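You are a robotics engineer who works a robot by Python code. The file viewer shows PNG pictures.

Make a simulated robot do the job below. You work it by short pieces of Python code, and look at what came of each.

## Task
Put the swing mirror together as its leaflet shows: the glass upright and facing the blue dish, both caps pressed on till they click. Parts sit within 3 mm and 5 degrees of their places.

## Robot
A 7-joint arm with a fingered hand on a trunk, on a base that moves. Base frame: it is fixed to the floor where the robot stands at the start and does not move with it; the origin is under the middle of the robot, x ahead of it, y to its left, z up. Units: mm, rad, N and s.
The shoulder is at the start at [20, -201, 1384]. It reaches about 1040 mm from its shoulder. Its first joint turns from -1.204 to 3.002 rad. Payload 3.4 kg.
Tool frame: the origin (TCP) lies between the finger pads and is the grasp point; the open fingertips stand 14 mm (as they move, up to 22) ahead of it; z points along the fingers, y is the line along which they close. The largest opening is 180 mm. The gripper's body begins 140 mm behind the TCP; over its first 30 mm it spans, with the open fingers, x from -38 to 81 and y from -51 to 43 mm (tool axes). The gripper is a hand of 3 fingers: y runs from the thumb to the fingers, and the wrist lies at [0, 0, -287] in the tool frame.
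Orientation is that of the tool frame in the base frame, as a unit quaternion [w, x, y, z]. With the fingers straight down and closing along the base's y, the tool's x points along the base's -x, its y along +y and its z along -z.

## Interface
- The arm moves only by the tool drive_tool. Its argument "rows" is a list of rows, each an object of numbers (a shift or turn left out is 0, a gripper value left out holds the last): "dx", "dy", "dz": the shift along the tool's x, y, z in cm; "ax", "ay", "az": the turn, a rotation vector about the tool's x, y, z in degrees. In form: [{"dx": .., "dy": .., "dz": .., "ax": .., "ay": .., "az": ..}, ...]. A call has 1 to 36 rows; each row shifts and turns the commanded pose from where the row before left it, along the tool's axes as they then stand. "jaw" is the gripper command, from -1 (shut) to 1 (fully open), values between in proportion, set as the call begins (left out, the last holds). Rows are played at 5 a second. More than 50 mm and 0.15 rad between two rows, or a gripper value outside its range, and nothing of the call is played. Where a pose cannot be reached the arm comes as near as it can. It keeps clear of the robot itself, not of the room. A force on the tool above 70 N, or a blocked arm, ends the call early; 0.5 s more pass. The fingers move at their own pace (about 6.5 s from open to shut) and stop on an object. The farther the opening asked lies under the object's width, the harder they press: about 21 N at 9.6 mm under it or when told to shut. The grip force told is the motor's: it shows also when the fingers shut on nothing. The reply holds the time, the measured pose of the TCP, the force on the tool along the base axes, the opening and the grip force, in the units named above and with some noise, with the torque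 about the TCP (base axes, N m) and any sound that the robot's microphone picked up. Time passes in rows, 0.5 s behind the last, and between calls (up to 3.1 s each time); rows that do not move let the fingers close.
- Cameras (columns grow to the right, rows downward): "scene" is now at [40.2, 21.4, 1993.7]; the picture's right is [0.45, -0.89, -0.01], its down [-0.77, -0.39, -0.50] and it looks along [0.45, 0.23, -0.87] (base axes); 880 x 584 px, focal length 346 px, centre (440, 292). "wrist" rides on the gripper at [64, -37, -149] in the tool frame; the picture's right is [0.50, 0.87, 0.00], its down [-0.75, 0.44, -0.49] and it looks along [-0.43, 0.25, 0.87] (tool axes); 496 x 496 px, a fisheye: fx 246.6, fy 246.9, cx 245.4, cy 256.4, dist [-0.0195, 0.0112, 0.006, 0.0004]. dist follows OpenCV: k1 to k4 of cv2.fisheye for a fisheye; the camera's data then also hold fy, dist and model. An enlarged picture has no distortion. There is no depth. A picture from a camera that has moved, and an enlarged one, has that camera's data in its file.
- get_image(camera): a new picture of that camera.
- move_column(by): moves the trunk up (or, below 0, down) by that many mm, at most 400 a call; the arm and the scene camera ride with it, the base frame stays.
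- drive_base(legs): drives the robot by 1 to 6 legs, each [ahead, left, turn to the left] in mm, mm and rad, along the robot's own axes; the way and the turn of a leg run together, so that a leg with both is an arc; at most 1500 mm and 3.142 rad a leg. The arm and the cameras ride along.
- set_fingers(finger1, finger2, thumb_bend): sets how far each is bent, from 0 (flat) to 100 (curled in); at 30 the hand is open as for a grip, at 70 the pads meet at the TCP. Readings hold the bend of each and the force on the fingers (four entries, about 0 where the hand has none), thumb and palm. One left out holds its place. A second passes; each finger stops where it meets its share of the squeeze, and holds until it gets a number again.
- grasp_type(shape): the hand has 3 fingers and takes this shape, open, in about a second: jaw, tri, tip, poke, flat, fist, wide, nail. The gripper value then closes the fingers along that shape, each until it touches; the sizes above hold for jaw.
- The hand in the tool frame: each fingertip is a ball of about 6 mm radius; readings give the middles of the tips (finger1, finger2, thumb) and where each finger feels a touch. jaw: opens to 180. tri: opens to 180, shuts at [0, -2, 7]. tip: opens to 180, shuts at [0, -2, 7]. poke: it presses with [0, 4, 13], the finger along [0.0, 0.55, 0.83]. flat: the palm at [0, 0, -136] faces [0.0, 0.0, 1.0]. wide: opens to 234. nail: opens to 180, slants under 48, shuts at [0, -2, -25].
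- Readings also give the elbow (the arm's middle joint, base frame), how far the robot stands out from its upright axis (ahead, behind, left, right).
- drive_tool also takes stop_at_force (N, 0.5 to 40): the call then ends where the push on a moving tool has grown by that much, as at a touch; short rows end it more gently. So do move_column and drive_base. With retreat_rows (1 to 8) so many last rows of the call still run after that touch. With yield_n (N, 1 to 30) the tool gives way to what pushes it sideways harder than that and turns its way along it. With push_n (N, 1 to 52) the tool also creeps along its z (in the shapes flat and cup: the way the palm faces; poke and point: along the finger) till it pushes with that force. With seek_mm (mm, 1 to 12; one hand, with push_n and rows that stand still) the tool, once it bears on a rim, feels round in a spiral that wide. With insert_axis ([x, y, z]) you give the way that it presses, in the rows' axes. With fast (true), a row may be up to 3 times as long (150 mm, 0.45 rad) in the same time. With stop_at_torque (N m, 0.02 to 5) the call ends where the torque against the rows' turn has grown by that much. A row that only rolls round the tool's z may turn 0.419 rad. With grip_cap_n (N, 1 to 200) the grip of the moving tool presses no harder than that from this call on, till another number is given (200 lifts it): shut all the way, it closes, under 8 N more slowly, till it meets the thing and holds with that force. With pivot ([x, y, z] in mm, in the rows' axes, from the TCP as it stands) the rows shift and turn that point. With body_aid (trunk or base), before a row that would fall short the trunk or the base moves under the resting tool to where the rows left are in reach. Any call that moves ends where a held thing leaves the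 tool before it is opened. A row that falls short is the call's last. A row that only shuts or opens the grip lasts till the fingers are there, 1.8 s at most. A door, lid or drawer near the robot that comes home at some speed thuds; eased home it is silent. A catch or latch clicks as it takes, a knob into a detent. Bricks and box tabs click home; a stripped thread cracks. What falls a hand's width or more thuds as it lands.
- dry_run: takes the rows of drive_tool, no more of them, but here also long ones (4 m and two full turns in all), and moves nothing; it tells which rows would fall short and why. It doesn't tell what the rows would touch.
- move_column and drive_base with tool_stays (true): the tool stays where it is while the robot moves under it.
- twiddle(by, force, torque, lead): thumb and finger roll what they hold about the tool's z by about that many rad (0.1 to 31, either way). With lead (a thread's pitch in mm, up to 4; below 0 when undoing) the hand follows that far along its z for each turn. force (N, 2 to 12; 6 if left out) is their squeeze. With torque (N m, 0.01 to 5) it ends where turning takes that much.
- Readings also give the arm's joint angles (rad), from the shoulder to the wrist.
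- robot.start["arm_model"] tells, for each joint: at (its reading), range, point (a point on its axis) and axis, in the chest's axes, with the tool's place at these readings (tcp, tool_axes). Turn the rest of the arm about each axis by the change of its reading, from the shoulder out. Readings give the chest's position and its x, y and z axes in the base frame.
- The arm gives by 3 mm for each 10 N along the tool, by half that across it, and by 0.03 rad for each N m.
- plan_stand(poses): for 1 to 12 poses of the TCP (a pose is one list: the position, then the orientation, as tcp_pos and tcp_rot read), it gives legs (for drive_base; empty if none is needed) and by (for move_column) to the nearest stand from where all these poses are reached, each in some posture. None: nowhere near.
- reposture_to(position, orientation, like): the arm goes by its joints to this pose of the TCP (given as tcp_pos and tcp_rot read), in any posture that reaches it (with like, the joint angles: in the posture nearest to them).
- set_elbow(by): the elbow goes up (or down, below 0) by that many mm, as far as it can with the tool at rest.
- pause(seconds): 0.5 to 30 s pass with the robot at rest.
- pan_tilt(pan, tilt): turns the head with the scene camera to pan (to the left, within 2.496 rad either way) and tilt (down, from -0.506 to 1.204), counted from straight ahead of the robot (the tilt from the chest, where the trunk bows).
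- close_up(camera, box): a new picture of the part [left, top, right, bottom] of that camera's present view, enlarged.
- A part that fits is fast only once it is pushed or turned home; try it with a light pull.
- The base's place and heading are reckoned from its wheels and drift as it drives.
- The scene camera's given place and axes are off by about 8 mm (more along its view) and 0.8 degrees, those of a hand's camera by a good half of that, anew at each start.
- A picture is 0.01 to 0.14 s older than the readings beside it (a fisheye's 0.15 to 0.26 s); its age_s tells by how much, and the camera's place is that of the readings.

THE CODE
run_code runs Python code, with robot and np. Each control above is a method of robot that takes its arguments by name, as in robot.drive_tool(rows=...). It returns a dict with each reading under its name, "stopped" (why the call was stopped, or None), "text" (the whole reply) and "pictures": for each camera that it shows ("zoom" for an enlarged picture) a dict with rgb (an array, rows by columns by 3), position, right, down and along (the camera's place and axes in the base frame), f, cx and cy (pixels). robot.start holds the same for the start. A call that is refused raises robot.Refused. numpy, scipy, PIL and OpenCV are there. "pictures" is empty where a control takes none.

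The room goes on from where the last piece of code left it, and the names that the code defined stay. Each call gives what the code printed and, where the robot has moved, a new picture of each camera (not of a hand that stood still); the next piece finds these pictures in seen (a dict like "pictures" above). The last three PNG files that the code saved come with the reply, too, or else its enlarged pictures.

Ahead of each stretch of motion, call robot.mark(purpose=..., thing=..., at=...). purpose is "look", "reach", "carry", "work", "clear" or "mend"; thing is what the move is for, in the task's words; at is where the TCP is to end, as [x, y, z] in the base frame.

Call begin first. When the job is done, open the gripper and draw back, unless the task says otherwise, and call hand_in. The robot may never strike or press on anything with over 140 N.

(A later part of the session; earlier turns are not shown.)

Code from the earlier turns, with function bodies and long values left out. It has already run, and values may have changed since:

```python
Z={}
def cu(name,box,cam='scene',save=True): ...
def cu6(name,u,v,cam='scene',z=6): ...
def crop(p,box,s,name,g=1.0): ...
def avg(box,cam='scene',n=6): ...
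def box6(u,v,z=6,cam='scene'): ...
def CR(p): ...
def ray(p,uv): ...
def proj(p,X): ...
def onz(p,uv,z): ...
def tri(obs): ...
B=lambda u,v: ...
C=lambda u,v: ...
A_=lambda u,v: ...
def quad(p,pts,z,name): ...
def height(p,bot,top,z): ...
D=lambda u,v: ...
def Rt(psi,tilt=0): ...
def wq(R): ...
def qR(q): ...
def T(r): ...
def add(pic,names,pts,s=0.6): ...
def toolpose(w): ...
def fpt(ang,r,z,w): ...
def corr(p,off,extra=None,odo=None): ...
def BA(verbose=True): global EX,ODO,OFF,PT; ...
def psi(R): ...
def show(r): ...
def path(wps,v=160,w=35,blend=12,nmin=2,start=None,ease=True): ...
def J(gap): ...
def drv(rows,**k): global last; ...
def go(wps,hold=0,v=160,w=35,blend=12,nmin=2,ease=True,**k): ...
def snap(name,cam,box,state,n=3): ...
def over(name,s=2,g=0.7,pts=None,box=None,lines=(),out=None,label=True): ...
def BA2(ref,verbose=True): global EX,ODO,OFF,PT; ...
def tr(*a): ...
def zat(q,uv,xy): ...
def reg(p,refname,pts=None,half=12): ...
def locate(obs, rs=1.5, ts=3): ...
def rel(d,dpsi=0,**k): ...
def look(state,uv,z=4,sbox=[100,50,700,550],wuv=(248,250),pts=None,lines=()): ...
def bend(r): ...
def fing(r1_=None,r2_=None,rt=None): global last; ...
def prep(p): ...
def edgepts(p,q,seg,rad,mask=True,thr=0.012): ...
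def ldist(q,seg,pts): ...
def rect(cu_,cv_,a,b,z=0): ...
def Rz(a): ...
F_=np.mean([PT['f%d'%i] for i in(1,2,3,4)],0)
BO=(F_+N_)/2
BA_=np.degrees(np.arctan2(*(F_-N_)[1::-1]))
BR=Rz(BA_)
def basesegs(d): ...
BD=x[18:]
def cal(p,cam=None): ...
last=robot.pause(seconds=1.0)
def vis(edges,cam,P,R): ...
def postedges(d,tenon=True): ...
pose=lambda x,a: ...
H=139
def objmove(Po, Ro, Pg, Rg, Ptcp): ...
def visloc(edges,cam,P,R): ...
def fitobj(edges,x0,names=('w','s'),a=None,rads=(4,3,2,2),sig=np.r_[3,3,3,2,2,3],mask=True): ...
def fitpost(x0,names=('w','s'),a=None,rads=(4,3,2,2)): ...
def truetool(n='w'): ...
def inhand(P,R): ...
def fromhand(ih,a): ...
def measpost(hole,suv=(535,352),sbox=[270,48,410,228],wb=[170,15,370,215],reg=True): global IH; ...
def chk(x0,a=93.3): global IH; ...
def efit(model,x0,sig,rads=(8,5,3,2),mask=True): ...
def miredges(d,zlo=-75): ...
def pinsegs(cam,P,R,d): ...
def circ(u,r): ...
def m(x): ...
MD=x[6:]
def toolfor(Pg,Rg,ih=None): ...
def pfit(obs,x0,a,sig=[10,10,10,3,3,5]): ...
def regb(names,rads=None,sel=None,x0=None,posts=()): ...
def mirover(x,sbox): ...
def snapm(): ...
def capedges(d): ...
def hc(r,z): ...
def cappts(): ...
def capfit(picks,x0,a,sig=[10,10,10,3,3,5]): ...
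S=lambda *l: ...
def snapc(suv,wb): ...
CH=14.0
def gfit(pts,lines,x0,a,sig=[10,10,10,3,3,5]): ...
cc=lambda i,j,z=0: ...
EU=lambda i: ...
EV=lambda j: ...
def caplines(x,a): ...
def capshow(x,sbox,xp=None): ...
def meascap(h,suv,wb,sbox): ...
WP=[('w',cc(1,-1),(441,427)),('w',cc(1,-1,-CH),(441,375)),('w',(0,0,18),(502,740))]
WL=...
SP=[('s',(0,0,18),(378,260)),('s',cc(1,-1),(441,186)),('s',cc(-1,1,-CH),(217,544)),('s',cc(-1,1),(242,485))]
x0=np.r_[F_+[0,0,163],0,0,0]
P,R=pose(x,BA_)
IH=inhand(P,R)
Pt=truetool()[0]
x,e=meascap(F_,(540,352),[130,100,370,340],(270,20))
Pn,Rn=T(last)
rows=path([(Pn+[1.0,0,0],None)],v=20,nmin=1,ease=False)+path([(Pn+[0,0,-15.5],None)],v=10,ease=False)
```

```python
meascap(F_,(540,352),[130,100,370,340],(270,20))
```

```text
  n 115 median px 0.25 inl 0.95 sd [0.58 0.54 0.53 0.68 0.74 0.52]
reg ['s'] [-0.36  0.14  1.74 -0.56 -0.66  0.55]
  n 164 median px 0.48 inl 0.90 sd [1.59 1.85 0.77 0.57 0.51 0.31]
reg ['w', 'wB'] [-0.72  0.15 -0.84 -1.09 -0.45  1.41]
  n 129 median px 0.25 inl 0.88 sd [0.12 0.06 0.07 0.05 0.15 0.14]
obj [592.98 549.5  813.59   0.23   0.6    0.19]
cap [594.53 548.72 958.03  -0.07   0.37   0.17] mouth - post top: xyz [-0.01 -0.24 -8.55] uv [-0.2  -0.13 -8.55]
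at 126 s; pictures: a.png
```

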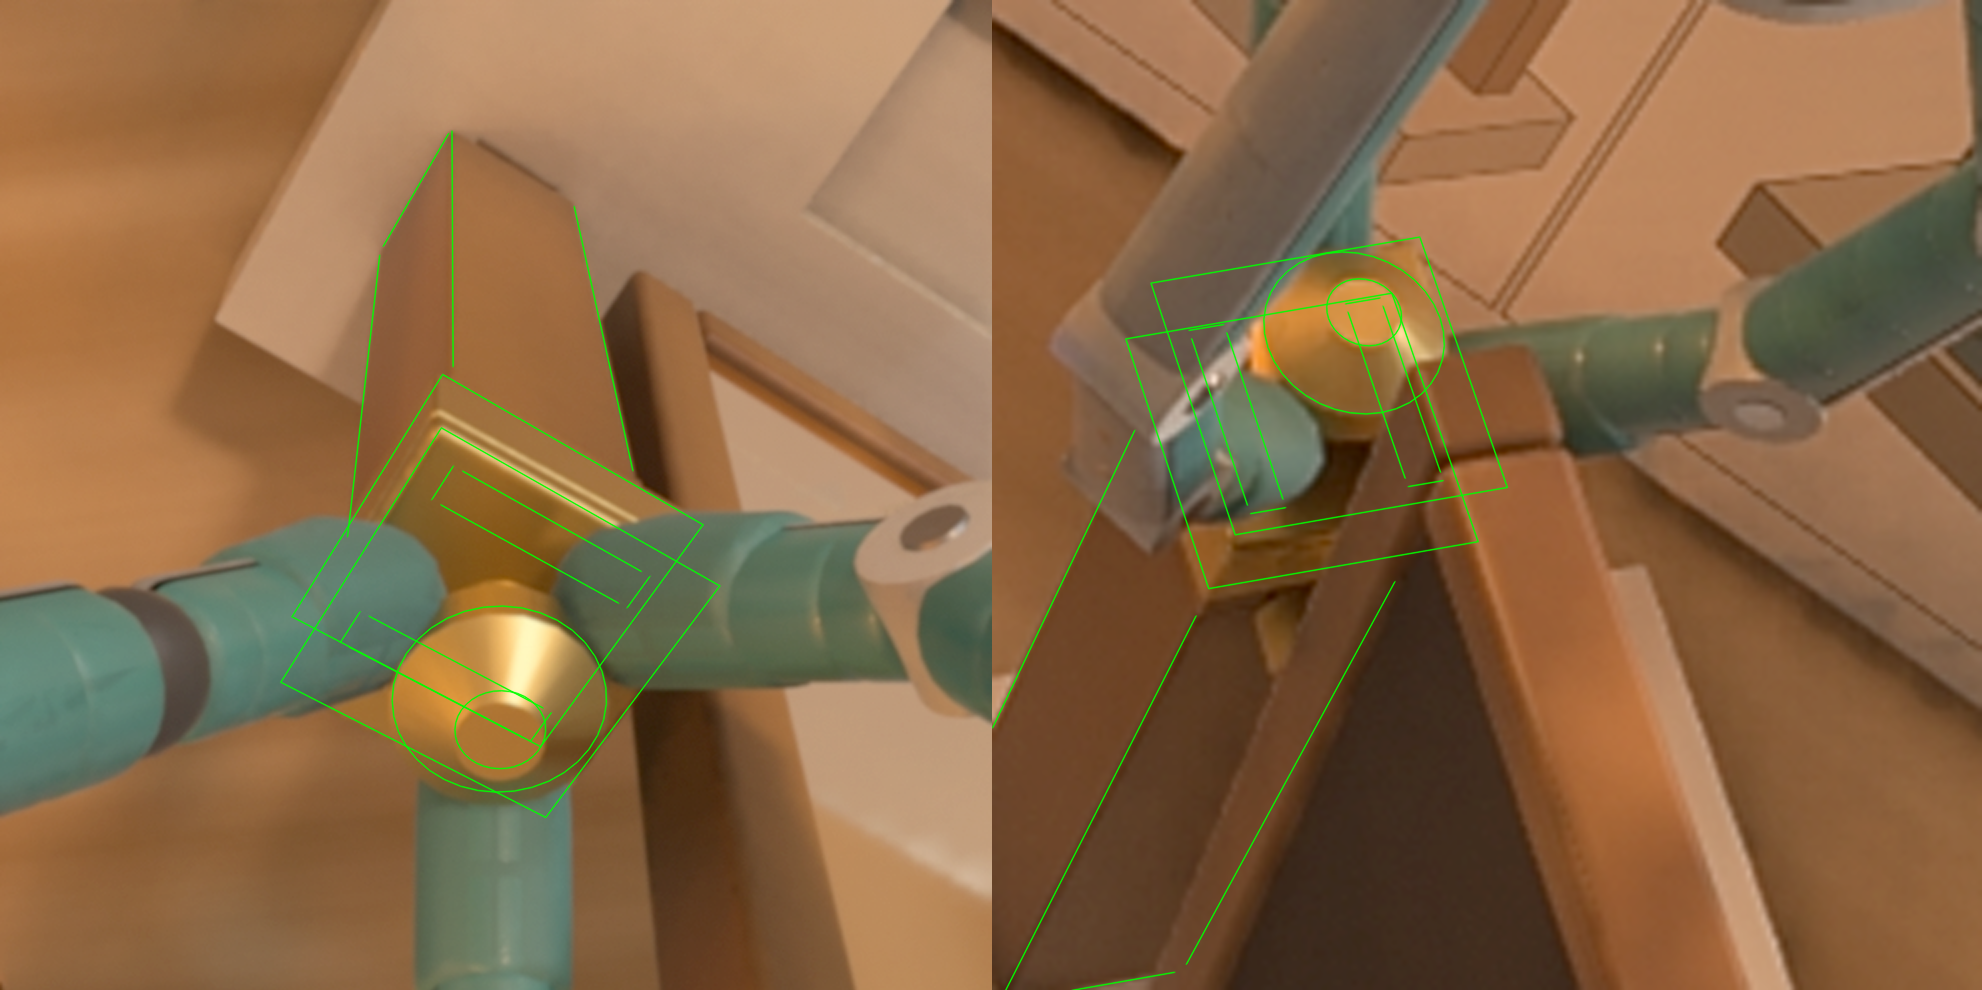

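```python
Pn,Rn=T(last)
robot.mark(purpose='work',thing='second cap',at=[float(v) for v in Pn])
r=rel([0,0,3.5],v=10,ease=False,hold=3)
meascap(F_,(540,352),[130,100,370,340],(270,20))
```

```text
t 126.6 pos [594.6 550.  969.4] psi -124.06 z-axis(mrad) [-38.08   5.4 ] F [0.3, 0.0, -3.7] M [0.03, 0.02, 0.03] gap 16.1 grip 21.0 ff [19.4, 24.1, 0.0, 0.1, 22.4, 0.0] stopped None
  tips [[10.3, 7.4, 6.2], [-10.9, 6.9, 7.6], [0.5, -12.2, 5.7]] q [1.337, 0.309, -1.557, 1.497, 1.384, -1.496, -2.621] elbow [474.3, 202.8, 1294.4] trunk [-488.0, 55.0]
   {'mean force': [-0.32, 0.14, -2.81], 'touch': [[8.3, 4.9, 5.0], [-9.6, 6.4, 7.3], [1.0, -9.1, 6.6]], "joints allow a turn about the tool's z of": [5.934, -0.349]}
  n 114 median px 0.24 inl 0.94 sd [0.58 0.55 0.52 0.69 0.74 0.52]
reg ['s'] [-0.38  0.12  1.73 -0.66 -0.68  0.59]
  n 174 median px 0.49 inl 0.71 sd [1.75 1.89 0.88 0.58 0.54 0.38]
reg ['w', 'wB'] [ 0.2  -0.35 -0.57 -0.85 -0.31  1.21]
  n 131 median px 0.25 inl 0.92 sd [0.12 0.06 0.07 0.04 0.13 0.14]
obj [592.67 549.61 813.61   0.41   0.89  -0.02]
cap [594.31 548.44 960.26  -0.01   0.4    0.24] mouth - post top: xyz [-0.61 -0.17 -6.32] uv [-0.49  0.4  -6.32]
at 127 s; pictures: scene, wrist, a.png
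```

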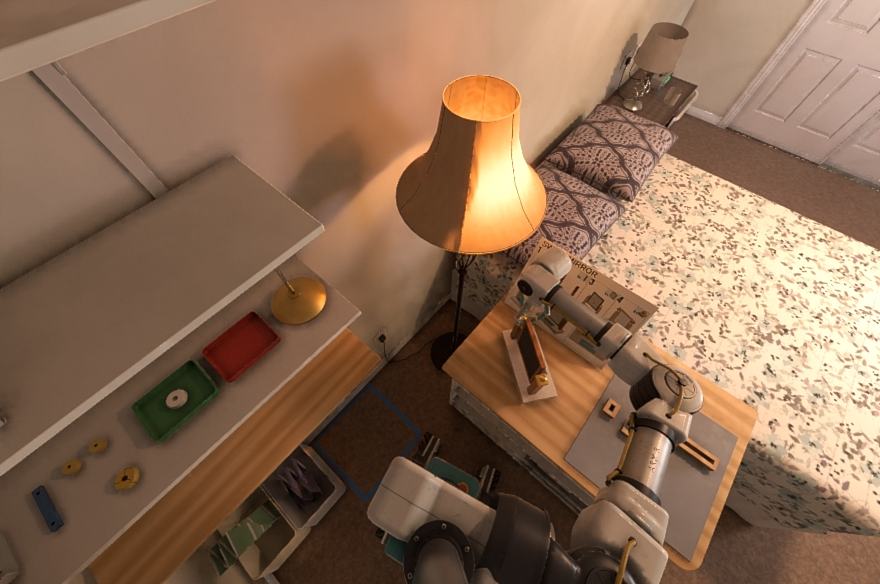

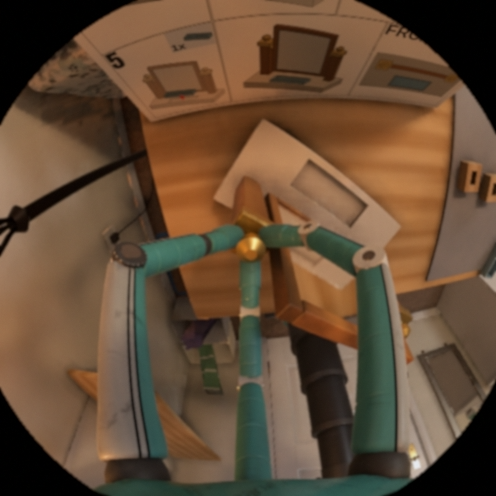

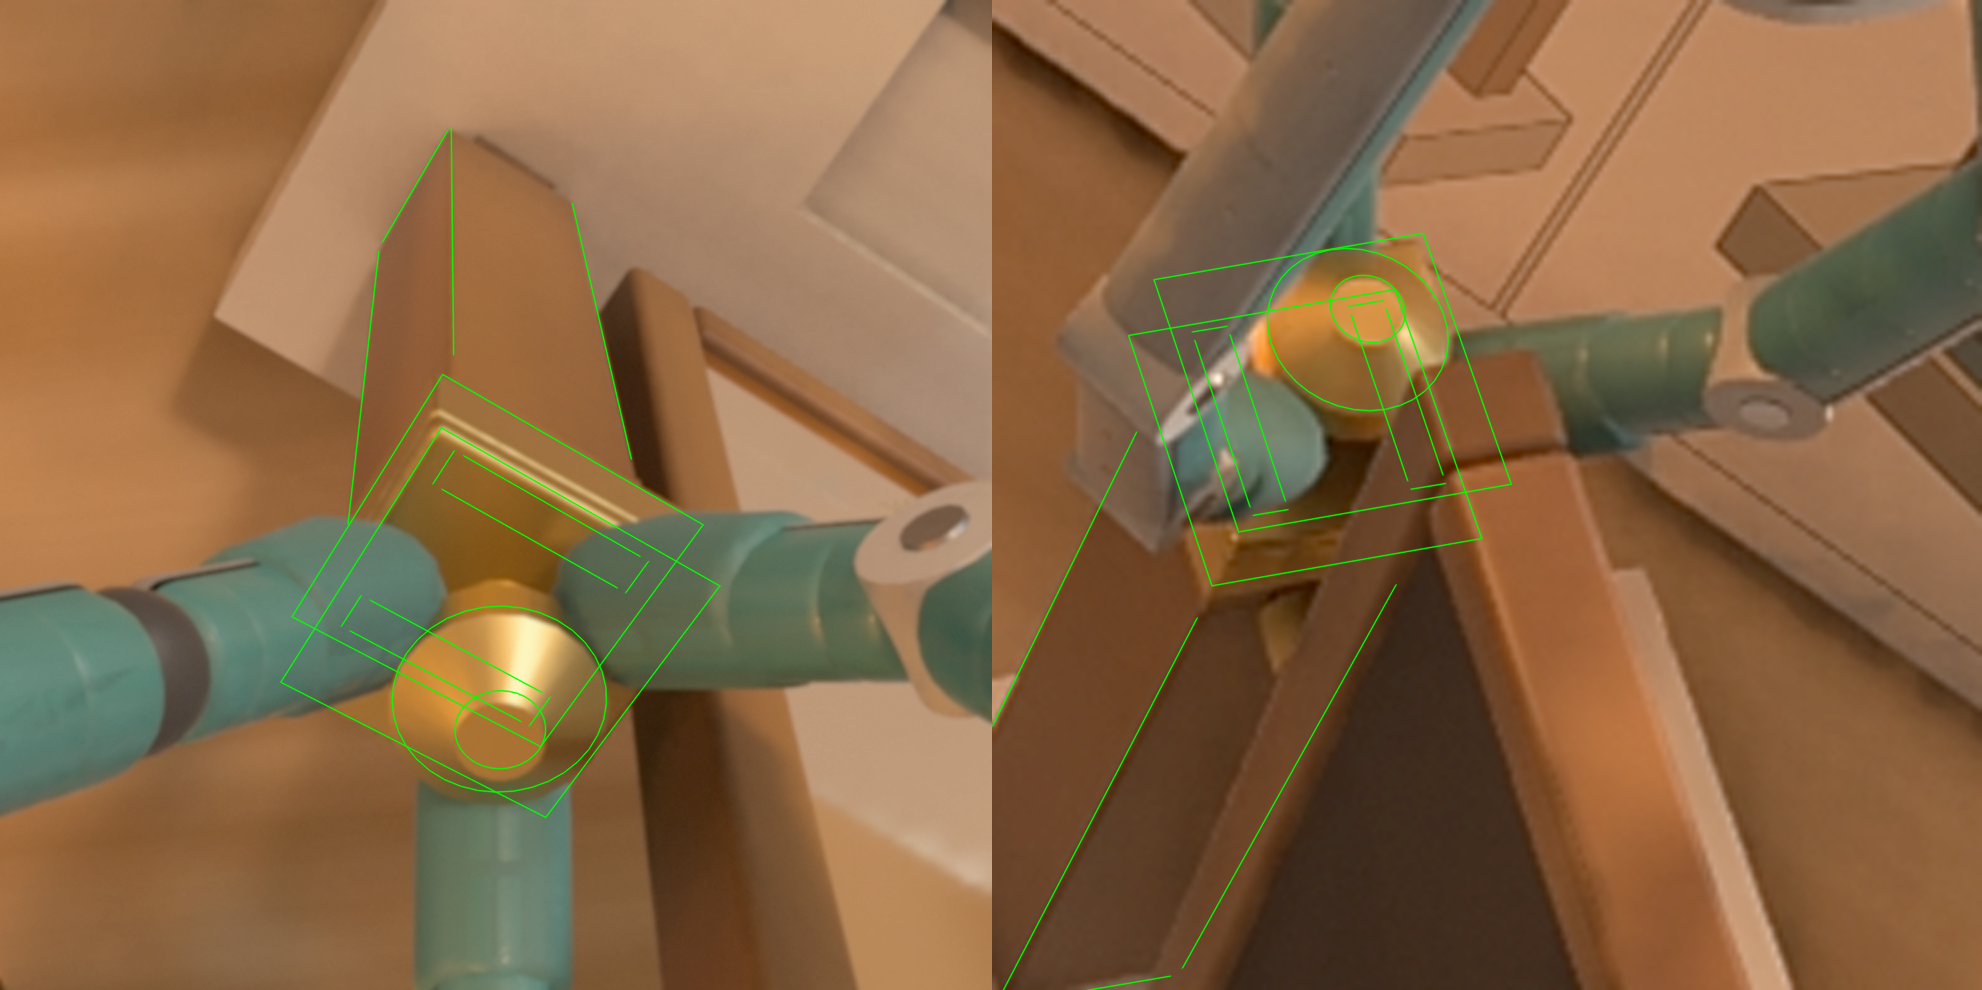

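```python
r=rel([0,0,-7],v=10,ease=False,stop_at_force=14)
meascap(F_,(540,352),[130,100,370,340],(270,20))
```

```text
t 128.1 pos [595.2 550.7 967.3] psi -123.96 z-axis(mrad) [-33.69   6.11] F [-1.2, 0.5, 5.3] M [0.04, -0.01, 0.0] gap 16.5 grip 20.7 ff [20.4, 27.2, 0.0, 0.0, 26.3, 0.1] stopped None
  tips [[10.3, 7.4, 6.2], [-10.9, 6.9, 7.6], [0.5, -12.2, 5.7]] q [1.333, 0.307, -1.559, 1.491, 1.379, -1.491, -2.625] elbow [476.5, 203.2, 1292.7] trunk [-488.0, 55.0]
   {'touch': [[9.3, 5.3, 6.4], [-8.6, 6.2, 7.8], [0.7, -11.3, 7.5]], "joints allow a turn about the tool's z of": [5.934, -0.349]}
  n 118 median px 0.24 inl 0.92 sd [0.58 0.54 0.52 0.68 0.74 0.52]
reg ['s'] [-0.41 -0.04  1.87 -0.78 -0.74  0.8 ]
  n 169 median px 0.48 inl 0.78 sd [1.64 1.89 0.79 0.58 0.52 0.32]
reg ['w', 'wB'] [-0.28 -0.38 -0.33  0.26  0.36  1.12]
  n 125 median px 0.25 inl 0.94 sd [0.12 0.06 0.07 0.04 0.12 0.16]
obj [592.98 549.64 813.59   0.11   0.74  -0.04]
cap [594.11 549.28 957.83  -0.03   0.14   0.16] mouth - post top: xyz [-0.7  -0.09 -8.75] uv [-0.48  0.52 -8.75]
at 128 s; pictures: scene, wrist, a.png
```

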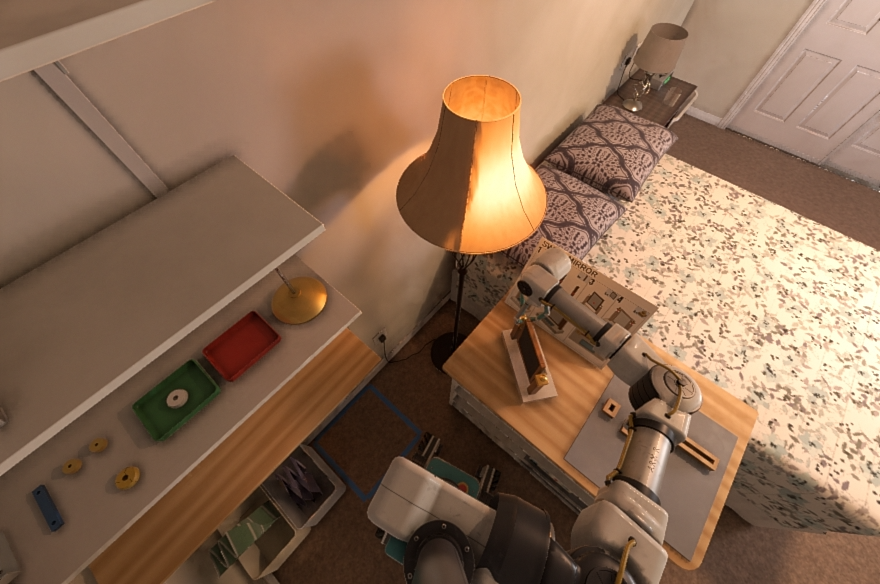

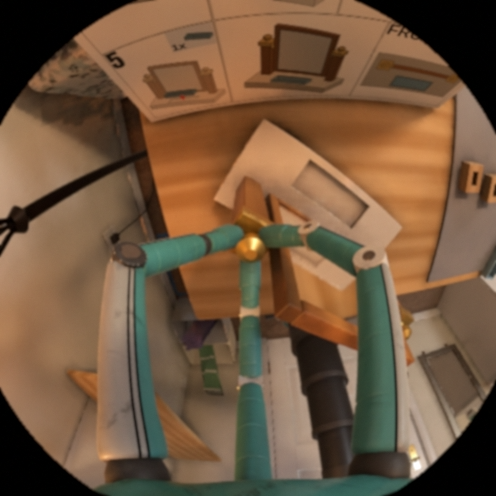

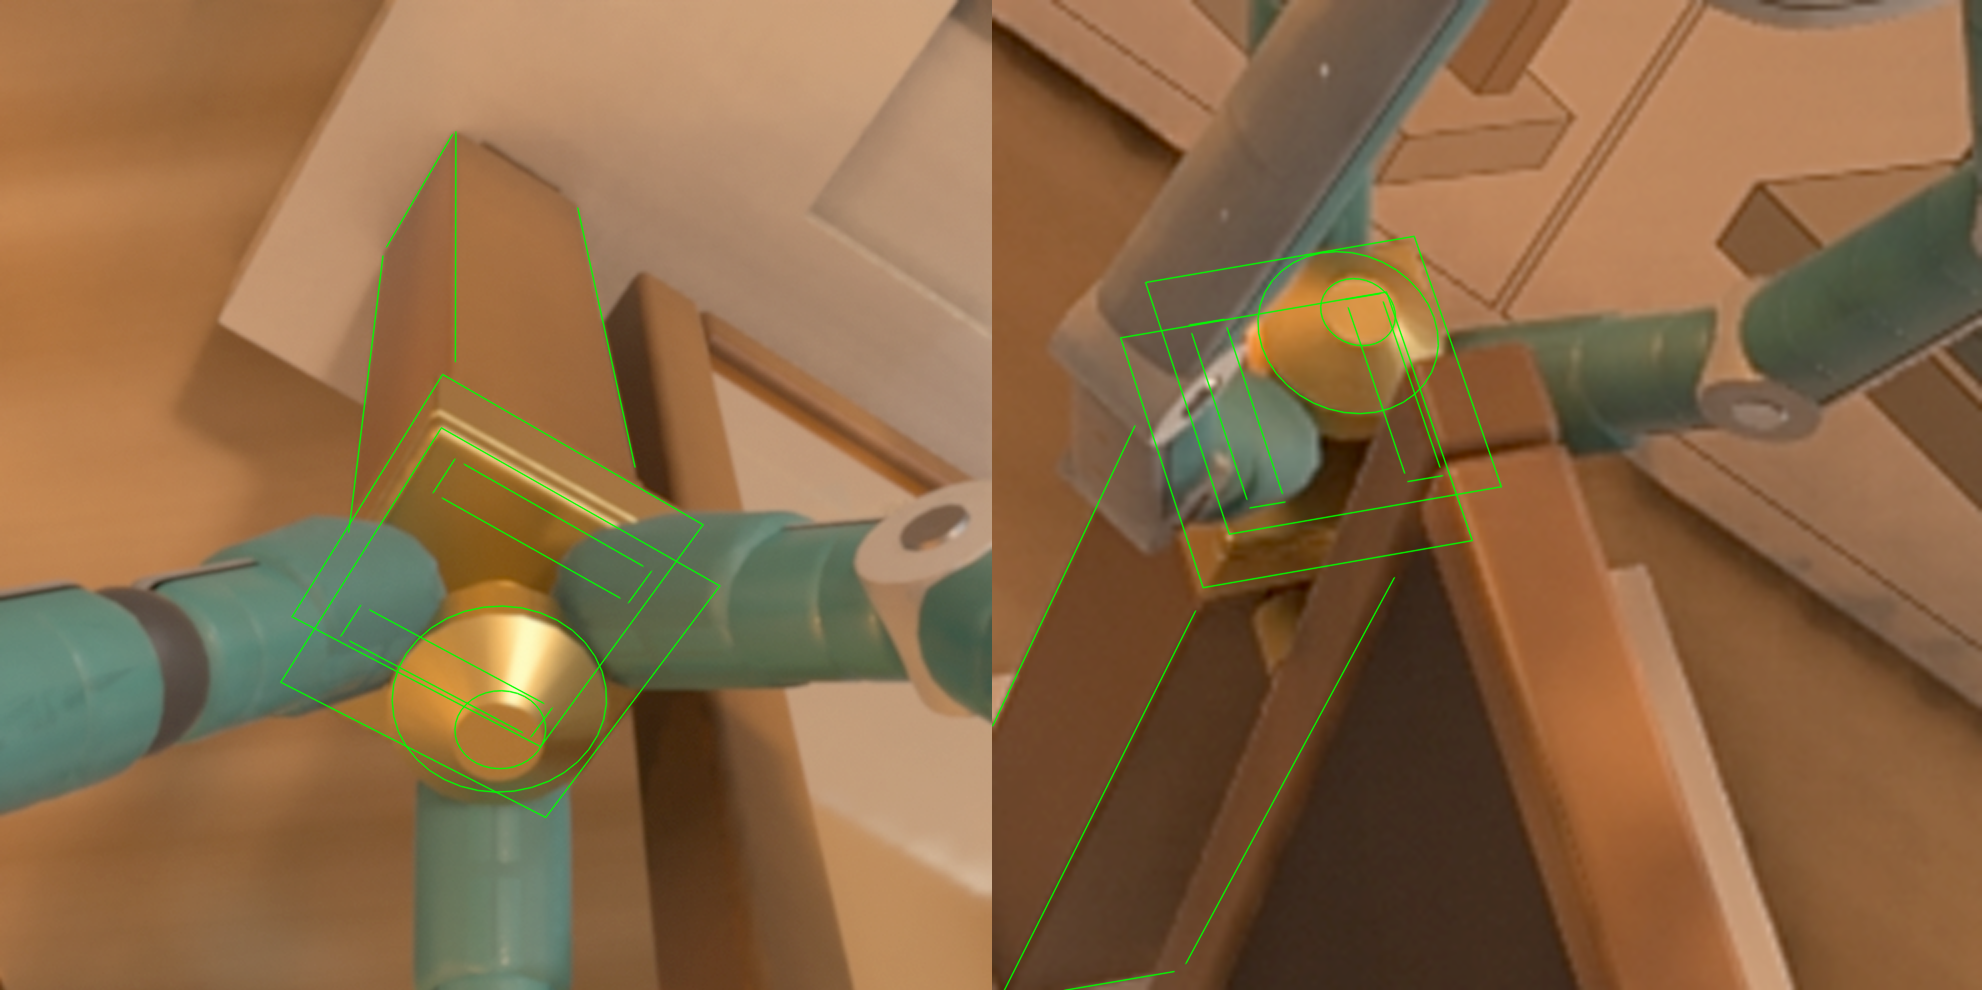

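```python
Pn,Rn=T(last)
robot.mark(purpose='clear',thing='second cap',at=[float(v) for v in Pn+[0,0,85]])
up=Rn.inv().apply([0,0,1.0])/10
def rz(mm): return dict(dx=float(up[0]*mm),dy=float(up[1]*mm),dz=float(up[2]*mm))
rows=[rz(m) for m in (1.5,1.5,0.5,0.5,0.5,0.5,0.5)]
r=drv(rows,jaw=J(37))
snapc((540,352),[130,100,370,340]); capshow(np.r_[F_+[0,0,143],0,0,0],(270,20),np.r_[F_,0,0,0]) if False else None
from PIL import Image
Image.fromarray(Z['w']['rgb']).save('a.png')
```

```text
t 129.9 pos [595.7 548.5 971.1] psi -124.06 z-axis(mrad) [-36.76   2.9 ] F [0.8, -0.5, 1.5] M [0.0, 0.01, 0.03] gap 37.5 grip 0.0 ff [0.1, 0.1, 0.0, 0.1, 0.1, 0.0] stopped None
  tips [[21.7, 12.9, 7.3], [-21.9, 13.0, 7.3], [-0.6, -25.0, 6.9]] q [1.337, 0.309, -1.555, 1.492, 1.382, -1.497, -2.625] elbow [479.1, 204.2, 1294.1] trunk [-488.0, 55.0]
   {"joints allow a turn about the tool's z of": [5.934, -0.349]}
at 130 s; pictures: scene, wrist, a.png
```

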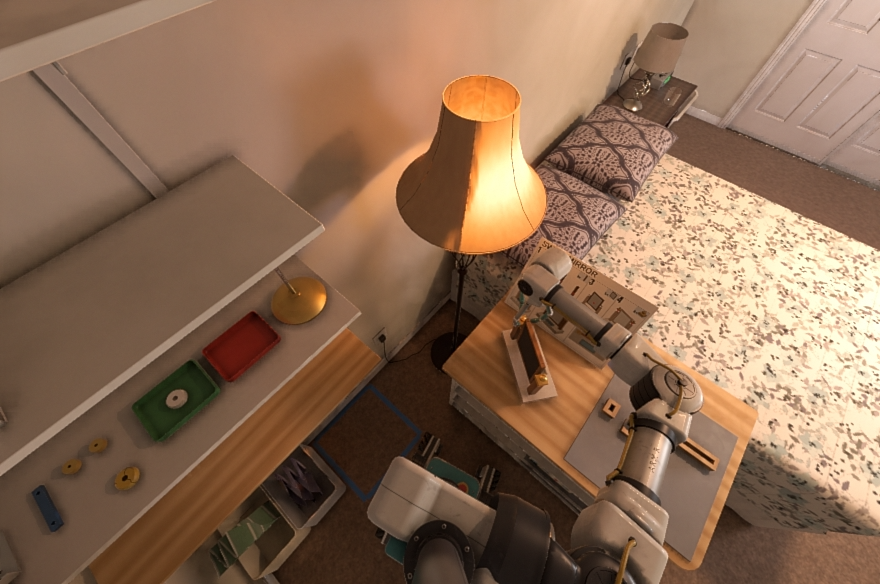

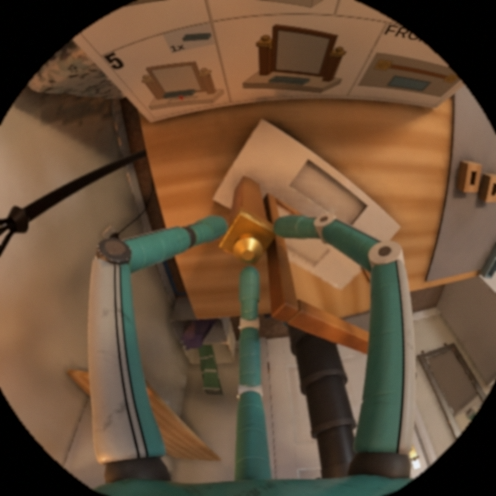

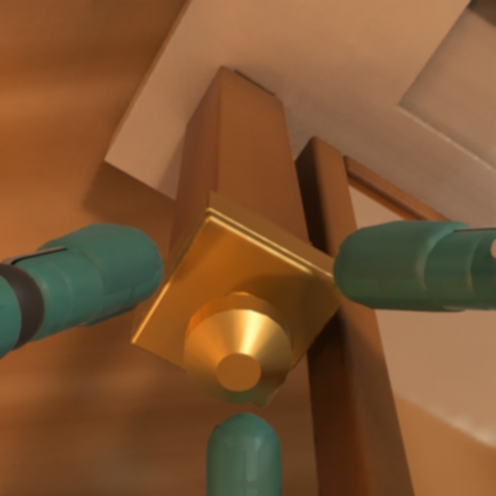

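```python
Pn,Rn=T(last)
DC=np.array([441.9,-32.7,811.5]); DA=-11.2
yv=np.array([np.cos(np.radians(DA+90)),np.sin(np.radians(DA+90)),0])
G=DC-yv*(18.9-3.5)
wps=[(Pn+[0,0,85],None),([625,420,1055],Rt(200)),([590,200,985],Rt(140)),(G+[0,0,55],Rt(DA+90))]
rows=path(wps,v=170,w=36,blend=14)
print(len(rows),max(np.linalg.norm([r['ax'],r['ay'],r['az']]) for r in rows),max(np.linalg.norm([r['dx'],r['dy'],r['dz']]) for r in rows))
print(robot.dry_run(rows=rows)['text'])
def longrows(wps,start=None):
    P,R=start or T(last); out=[]
    for p,q in wps:
        q=R if q is None else q; p=np.array(p,float)
        out.append(dict(zip(['dx','dy','dz','ax','ay','az'],map(float,np.r_[R.inv().apply(p-P)/10,np.degrees((R.inv()*q).as_rotvec())])))); P,R=p,q
    return out
RC=BO+BR.apply([0,-51.8,0]); PL=BO+BR.apply([0,-51.8-15.4,15])
w2=wps+[(G+[0,0,1],None),(G+[0,0,70],None),([580,200,890],Rt(110)),(PL+BR.apply([0,-50,45]),Rt(144.8)),(PL+[0,0,20],None),(PL,None)]
print(robot.dry_run(rows=longrows(w2))['text'])
print(G,PL,BD,MD)
print({k:np.round(v,1) for k,v in PT.items()})
```

```text
28 6.937234690147391 3.2759163814585075
every row is in reach
fingertips at the last pose, as now bent (base frame): [[417.0, -29.0, 859.0], [460.0, -39.0, 859.0], [431.0, -71.0, 859.0]]
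every row is in reach
fingertips at the last pose, as now bent (base frame): [[566.0, 420.0, 821.0], [592.0, 455.0, 821.0], [610.0, 416.0, 821.0]]
[438.91 -47.81 811.5 ] [589.98 429.31 828.59] [-23.9  129.67  59.92 -51.8   55.61  21.66  99.72   7.25  12.17] [ 79.45   5.71  79.8   10.    10.     3.5   86.5  110.     6.  ]
{'b1': array([580.5, 594.4, 813.6]), 'b2': array([678. , 525.7, 813.6]), 'b3': array([528.2, 314.2, 813.6]), 'b4': array([431.3, 382.9, 813.6]), 'd1': array([502.5, -23.2, 811.6]), 'd2': array([494.7, -63.7, 811.5]), 'd3': array([387.2, -42.3, 811.5]), 'd4': array([395.2,  -1.6, 811.5]), 'e1': array([497.6, -26.3, 811.6]), 'e2': array([491.3, -59.1, 811.5]), 'e3': array([391.9, -39.3, 811.5]), 'e4': array([398.5,  -6.1, 811.5]), 'f1': array([586.7, 562.7, 813.6]), 'f2': array([607. , 548.4, 813.6]), 'f3': array([598.4, 536.3, 813.6]), 'f4': array([578.3, 550.6, 813.6]), 'h11': array([601. , 142.6, 812.4]), 'h12': array([598.6, 181.9, 812.4]), 'h14': array([651.1, 145.7, 812.4]), 'h21': array([586.1,  67.1, 812.4]), 'h22': array([583.3, 106.7, 812.4]), 'h23': array([633. , 109.2, 812.4]), 'k1': array([418.6, 264.1, 817.3]), 'm1': array([394. , 189.4, 789. ]), 'm3': array([ 835. , -182.6,  789. ]), 'n1': array([471.6, 399.9, 813.6]), 'n2': array([491.8, 385.4, 813.6]), 'n3': array([483.5, 373.4, 813.6]), 'n4': array([463.3, 387.7, 813.6]), 'p11': array([635.2, 176.3, 951.5]), 'p12': array([636.5, 153. , 951.5]), 'p13': array([614.5, 152.1, 951.5]), 'p14': array([613.1, 174.8, 951.6]), 'p21': array([619.7, 100.4, 951.5]), 'p22': array([621.1,  77.1, 951.5]), 'p23': array([599.1,  76.3, 951.5]), 'p24': array([597.9,  98.9, 951.6]), 'pinL': array([680.7,  46.7, 895.8]), 'pinR': array([ 694.5, -170.3,  896.8]), 'r1': array([592. , 496.1, 813.6]), 'r2': array([627.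 , 470.9, 813.6]), 'r3': array([563.1, 380. , 813.6]), 'r4': array([527.6, 405.3, 813.6]), 'k2': array([669.4, 190.2, 824.4]), 'c21': array([679.9, 208.6, 806.7]), 'c24': array([650.1, 201. , 805.8])}
at 130 s; pictures: scene, wrist
```

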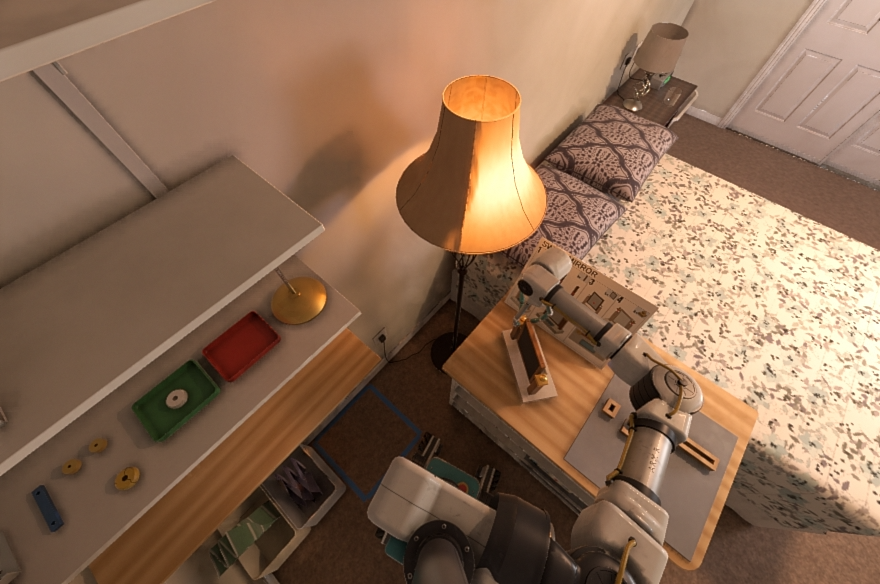

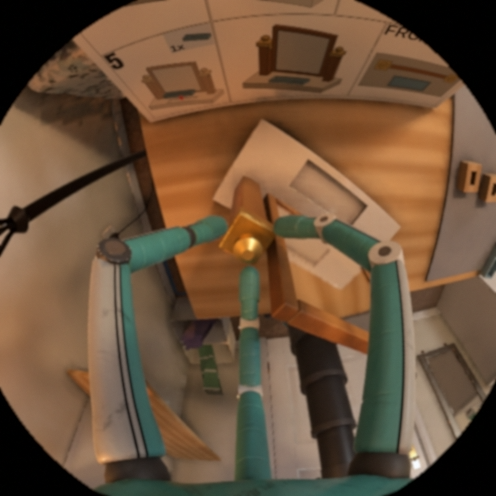

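```python
robot.mark(purpose='reach',thing='blue dish',at=[float(v) for v in G+[0,0,1]])
r=drv(rows)
```

```text
t 136.0 pos [436.  -47.1 864.9] psi 78.75 z-axis(mrad) [4.37 3.59] F [-0.1, -0.1, 0.6] M [0.0, 0.01, 0.01] gap 37.5 grip 0.1 ff [0.0, 0.0, 0.0, 0.1, 0.0, 0.0] stopped None
  tips [[21.7, 12.9, 7.3], [-21.9, 13.0, 7.3], [-0.6, -25.0, 6.9]] q [0.913, 1.714, -1.717, 2.182, 1.107, -0.881, -0.438] elbow [197.9, -195.6, 1389.5] trunk [-488.0, 55.0]
   {"joints allow a turn about the tool's z of": [3.491, -2.443]}
at 136 s; pictures: scene, wrist
```

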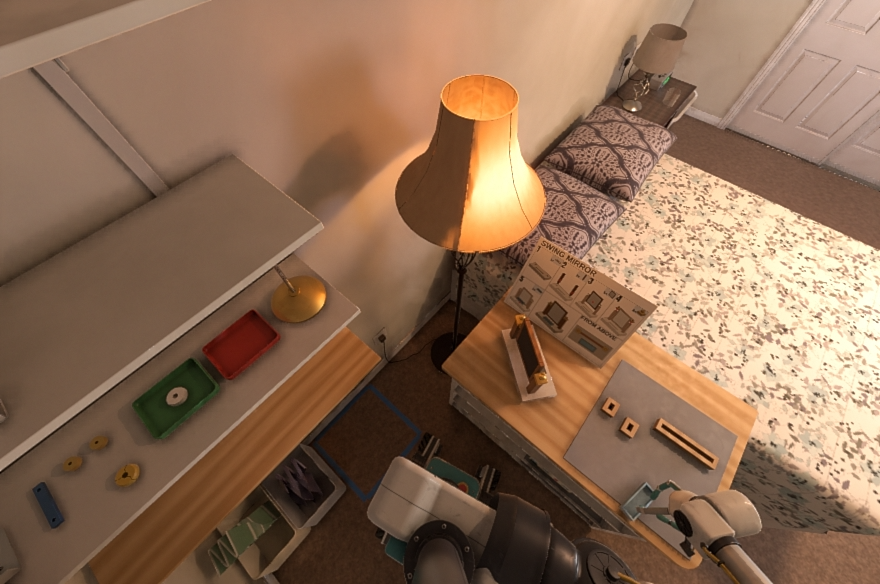

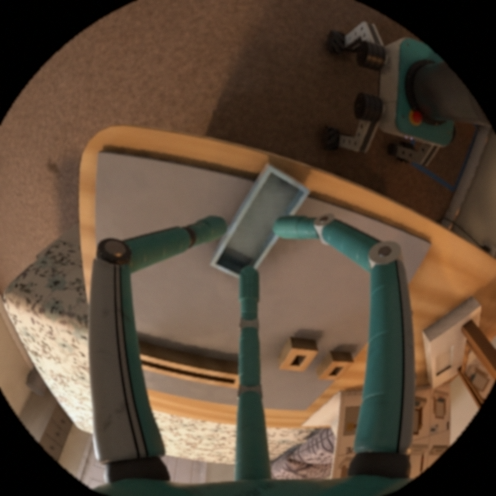

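```python
snap('w','w',[190,150,330,290],0,3); snap('s','s',box6(640,500),0,3); snap('sb','s',box6(540,360),0,2)
xs=regb(['sb'],sel=range(8)); Z['s']['q']=corr(Z['s'],OFF['s'],xs)
DD=np.array([55,20.65,3.5,22.5,3])
def dishlines(x,a,d=None):
    d=DD if d is None else d
    P,R=pose(x,a); A,B,t,h,fl=d
    return [P+R.apply(s) for s in rect(0,0,A,B,0)+rect(0,0,A-t,B-t,0)+rect(0,0,A,B,-h)]
xd=np.r_[DC,0,0,0]
a=over('w',2,0.7); b=over('s',3,0.7,box=[270,130,600,460])
im=np.zeros((992,992+990,3),np.uint8); im[:,:992]=a; im[:990,992:]=b; Image.fromarray(im).save('a.png')
a=over('w',2,0.7,lines=dishlines(xd,DA)); b=over('s',3,0.7,box=[270,130,600,460],lines=dishlines(xd,DA))
im[:,:992]=a; im[:990,992:]=b; Image.fromarray(im).save('b.png')
snap('lf','s',box6(575,315,5),0,3); over('lf',2,0.7,out='c');
```

```text
n 118 median px 0.24 inl 0.96 sd [0.57 0.54 0.5  0.66 0.73 0.51]
reg ['sb'] [-0.4   0.02  1.88 -0.86 -0.85  0.71]
at 136 s; pictures: a.png, b.png, c.png
```

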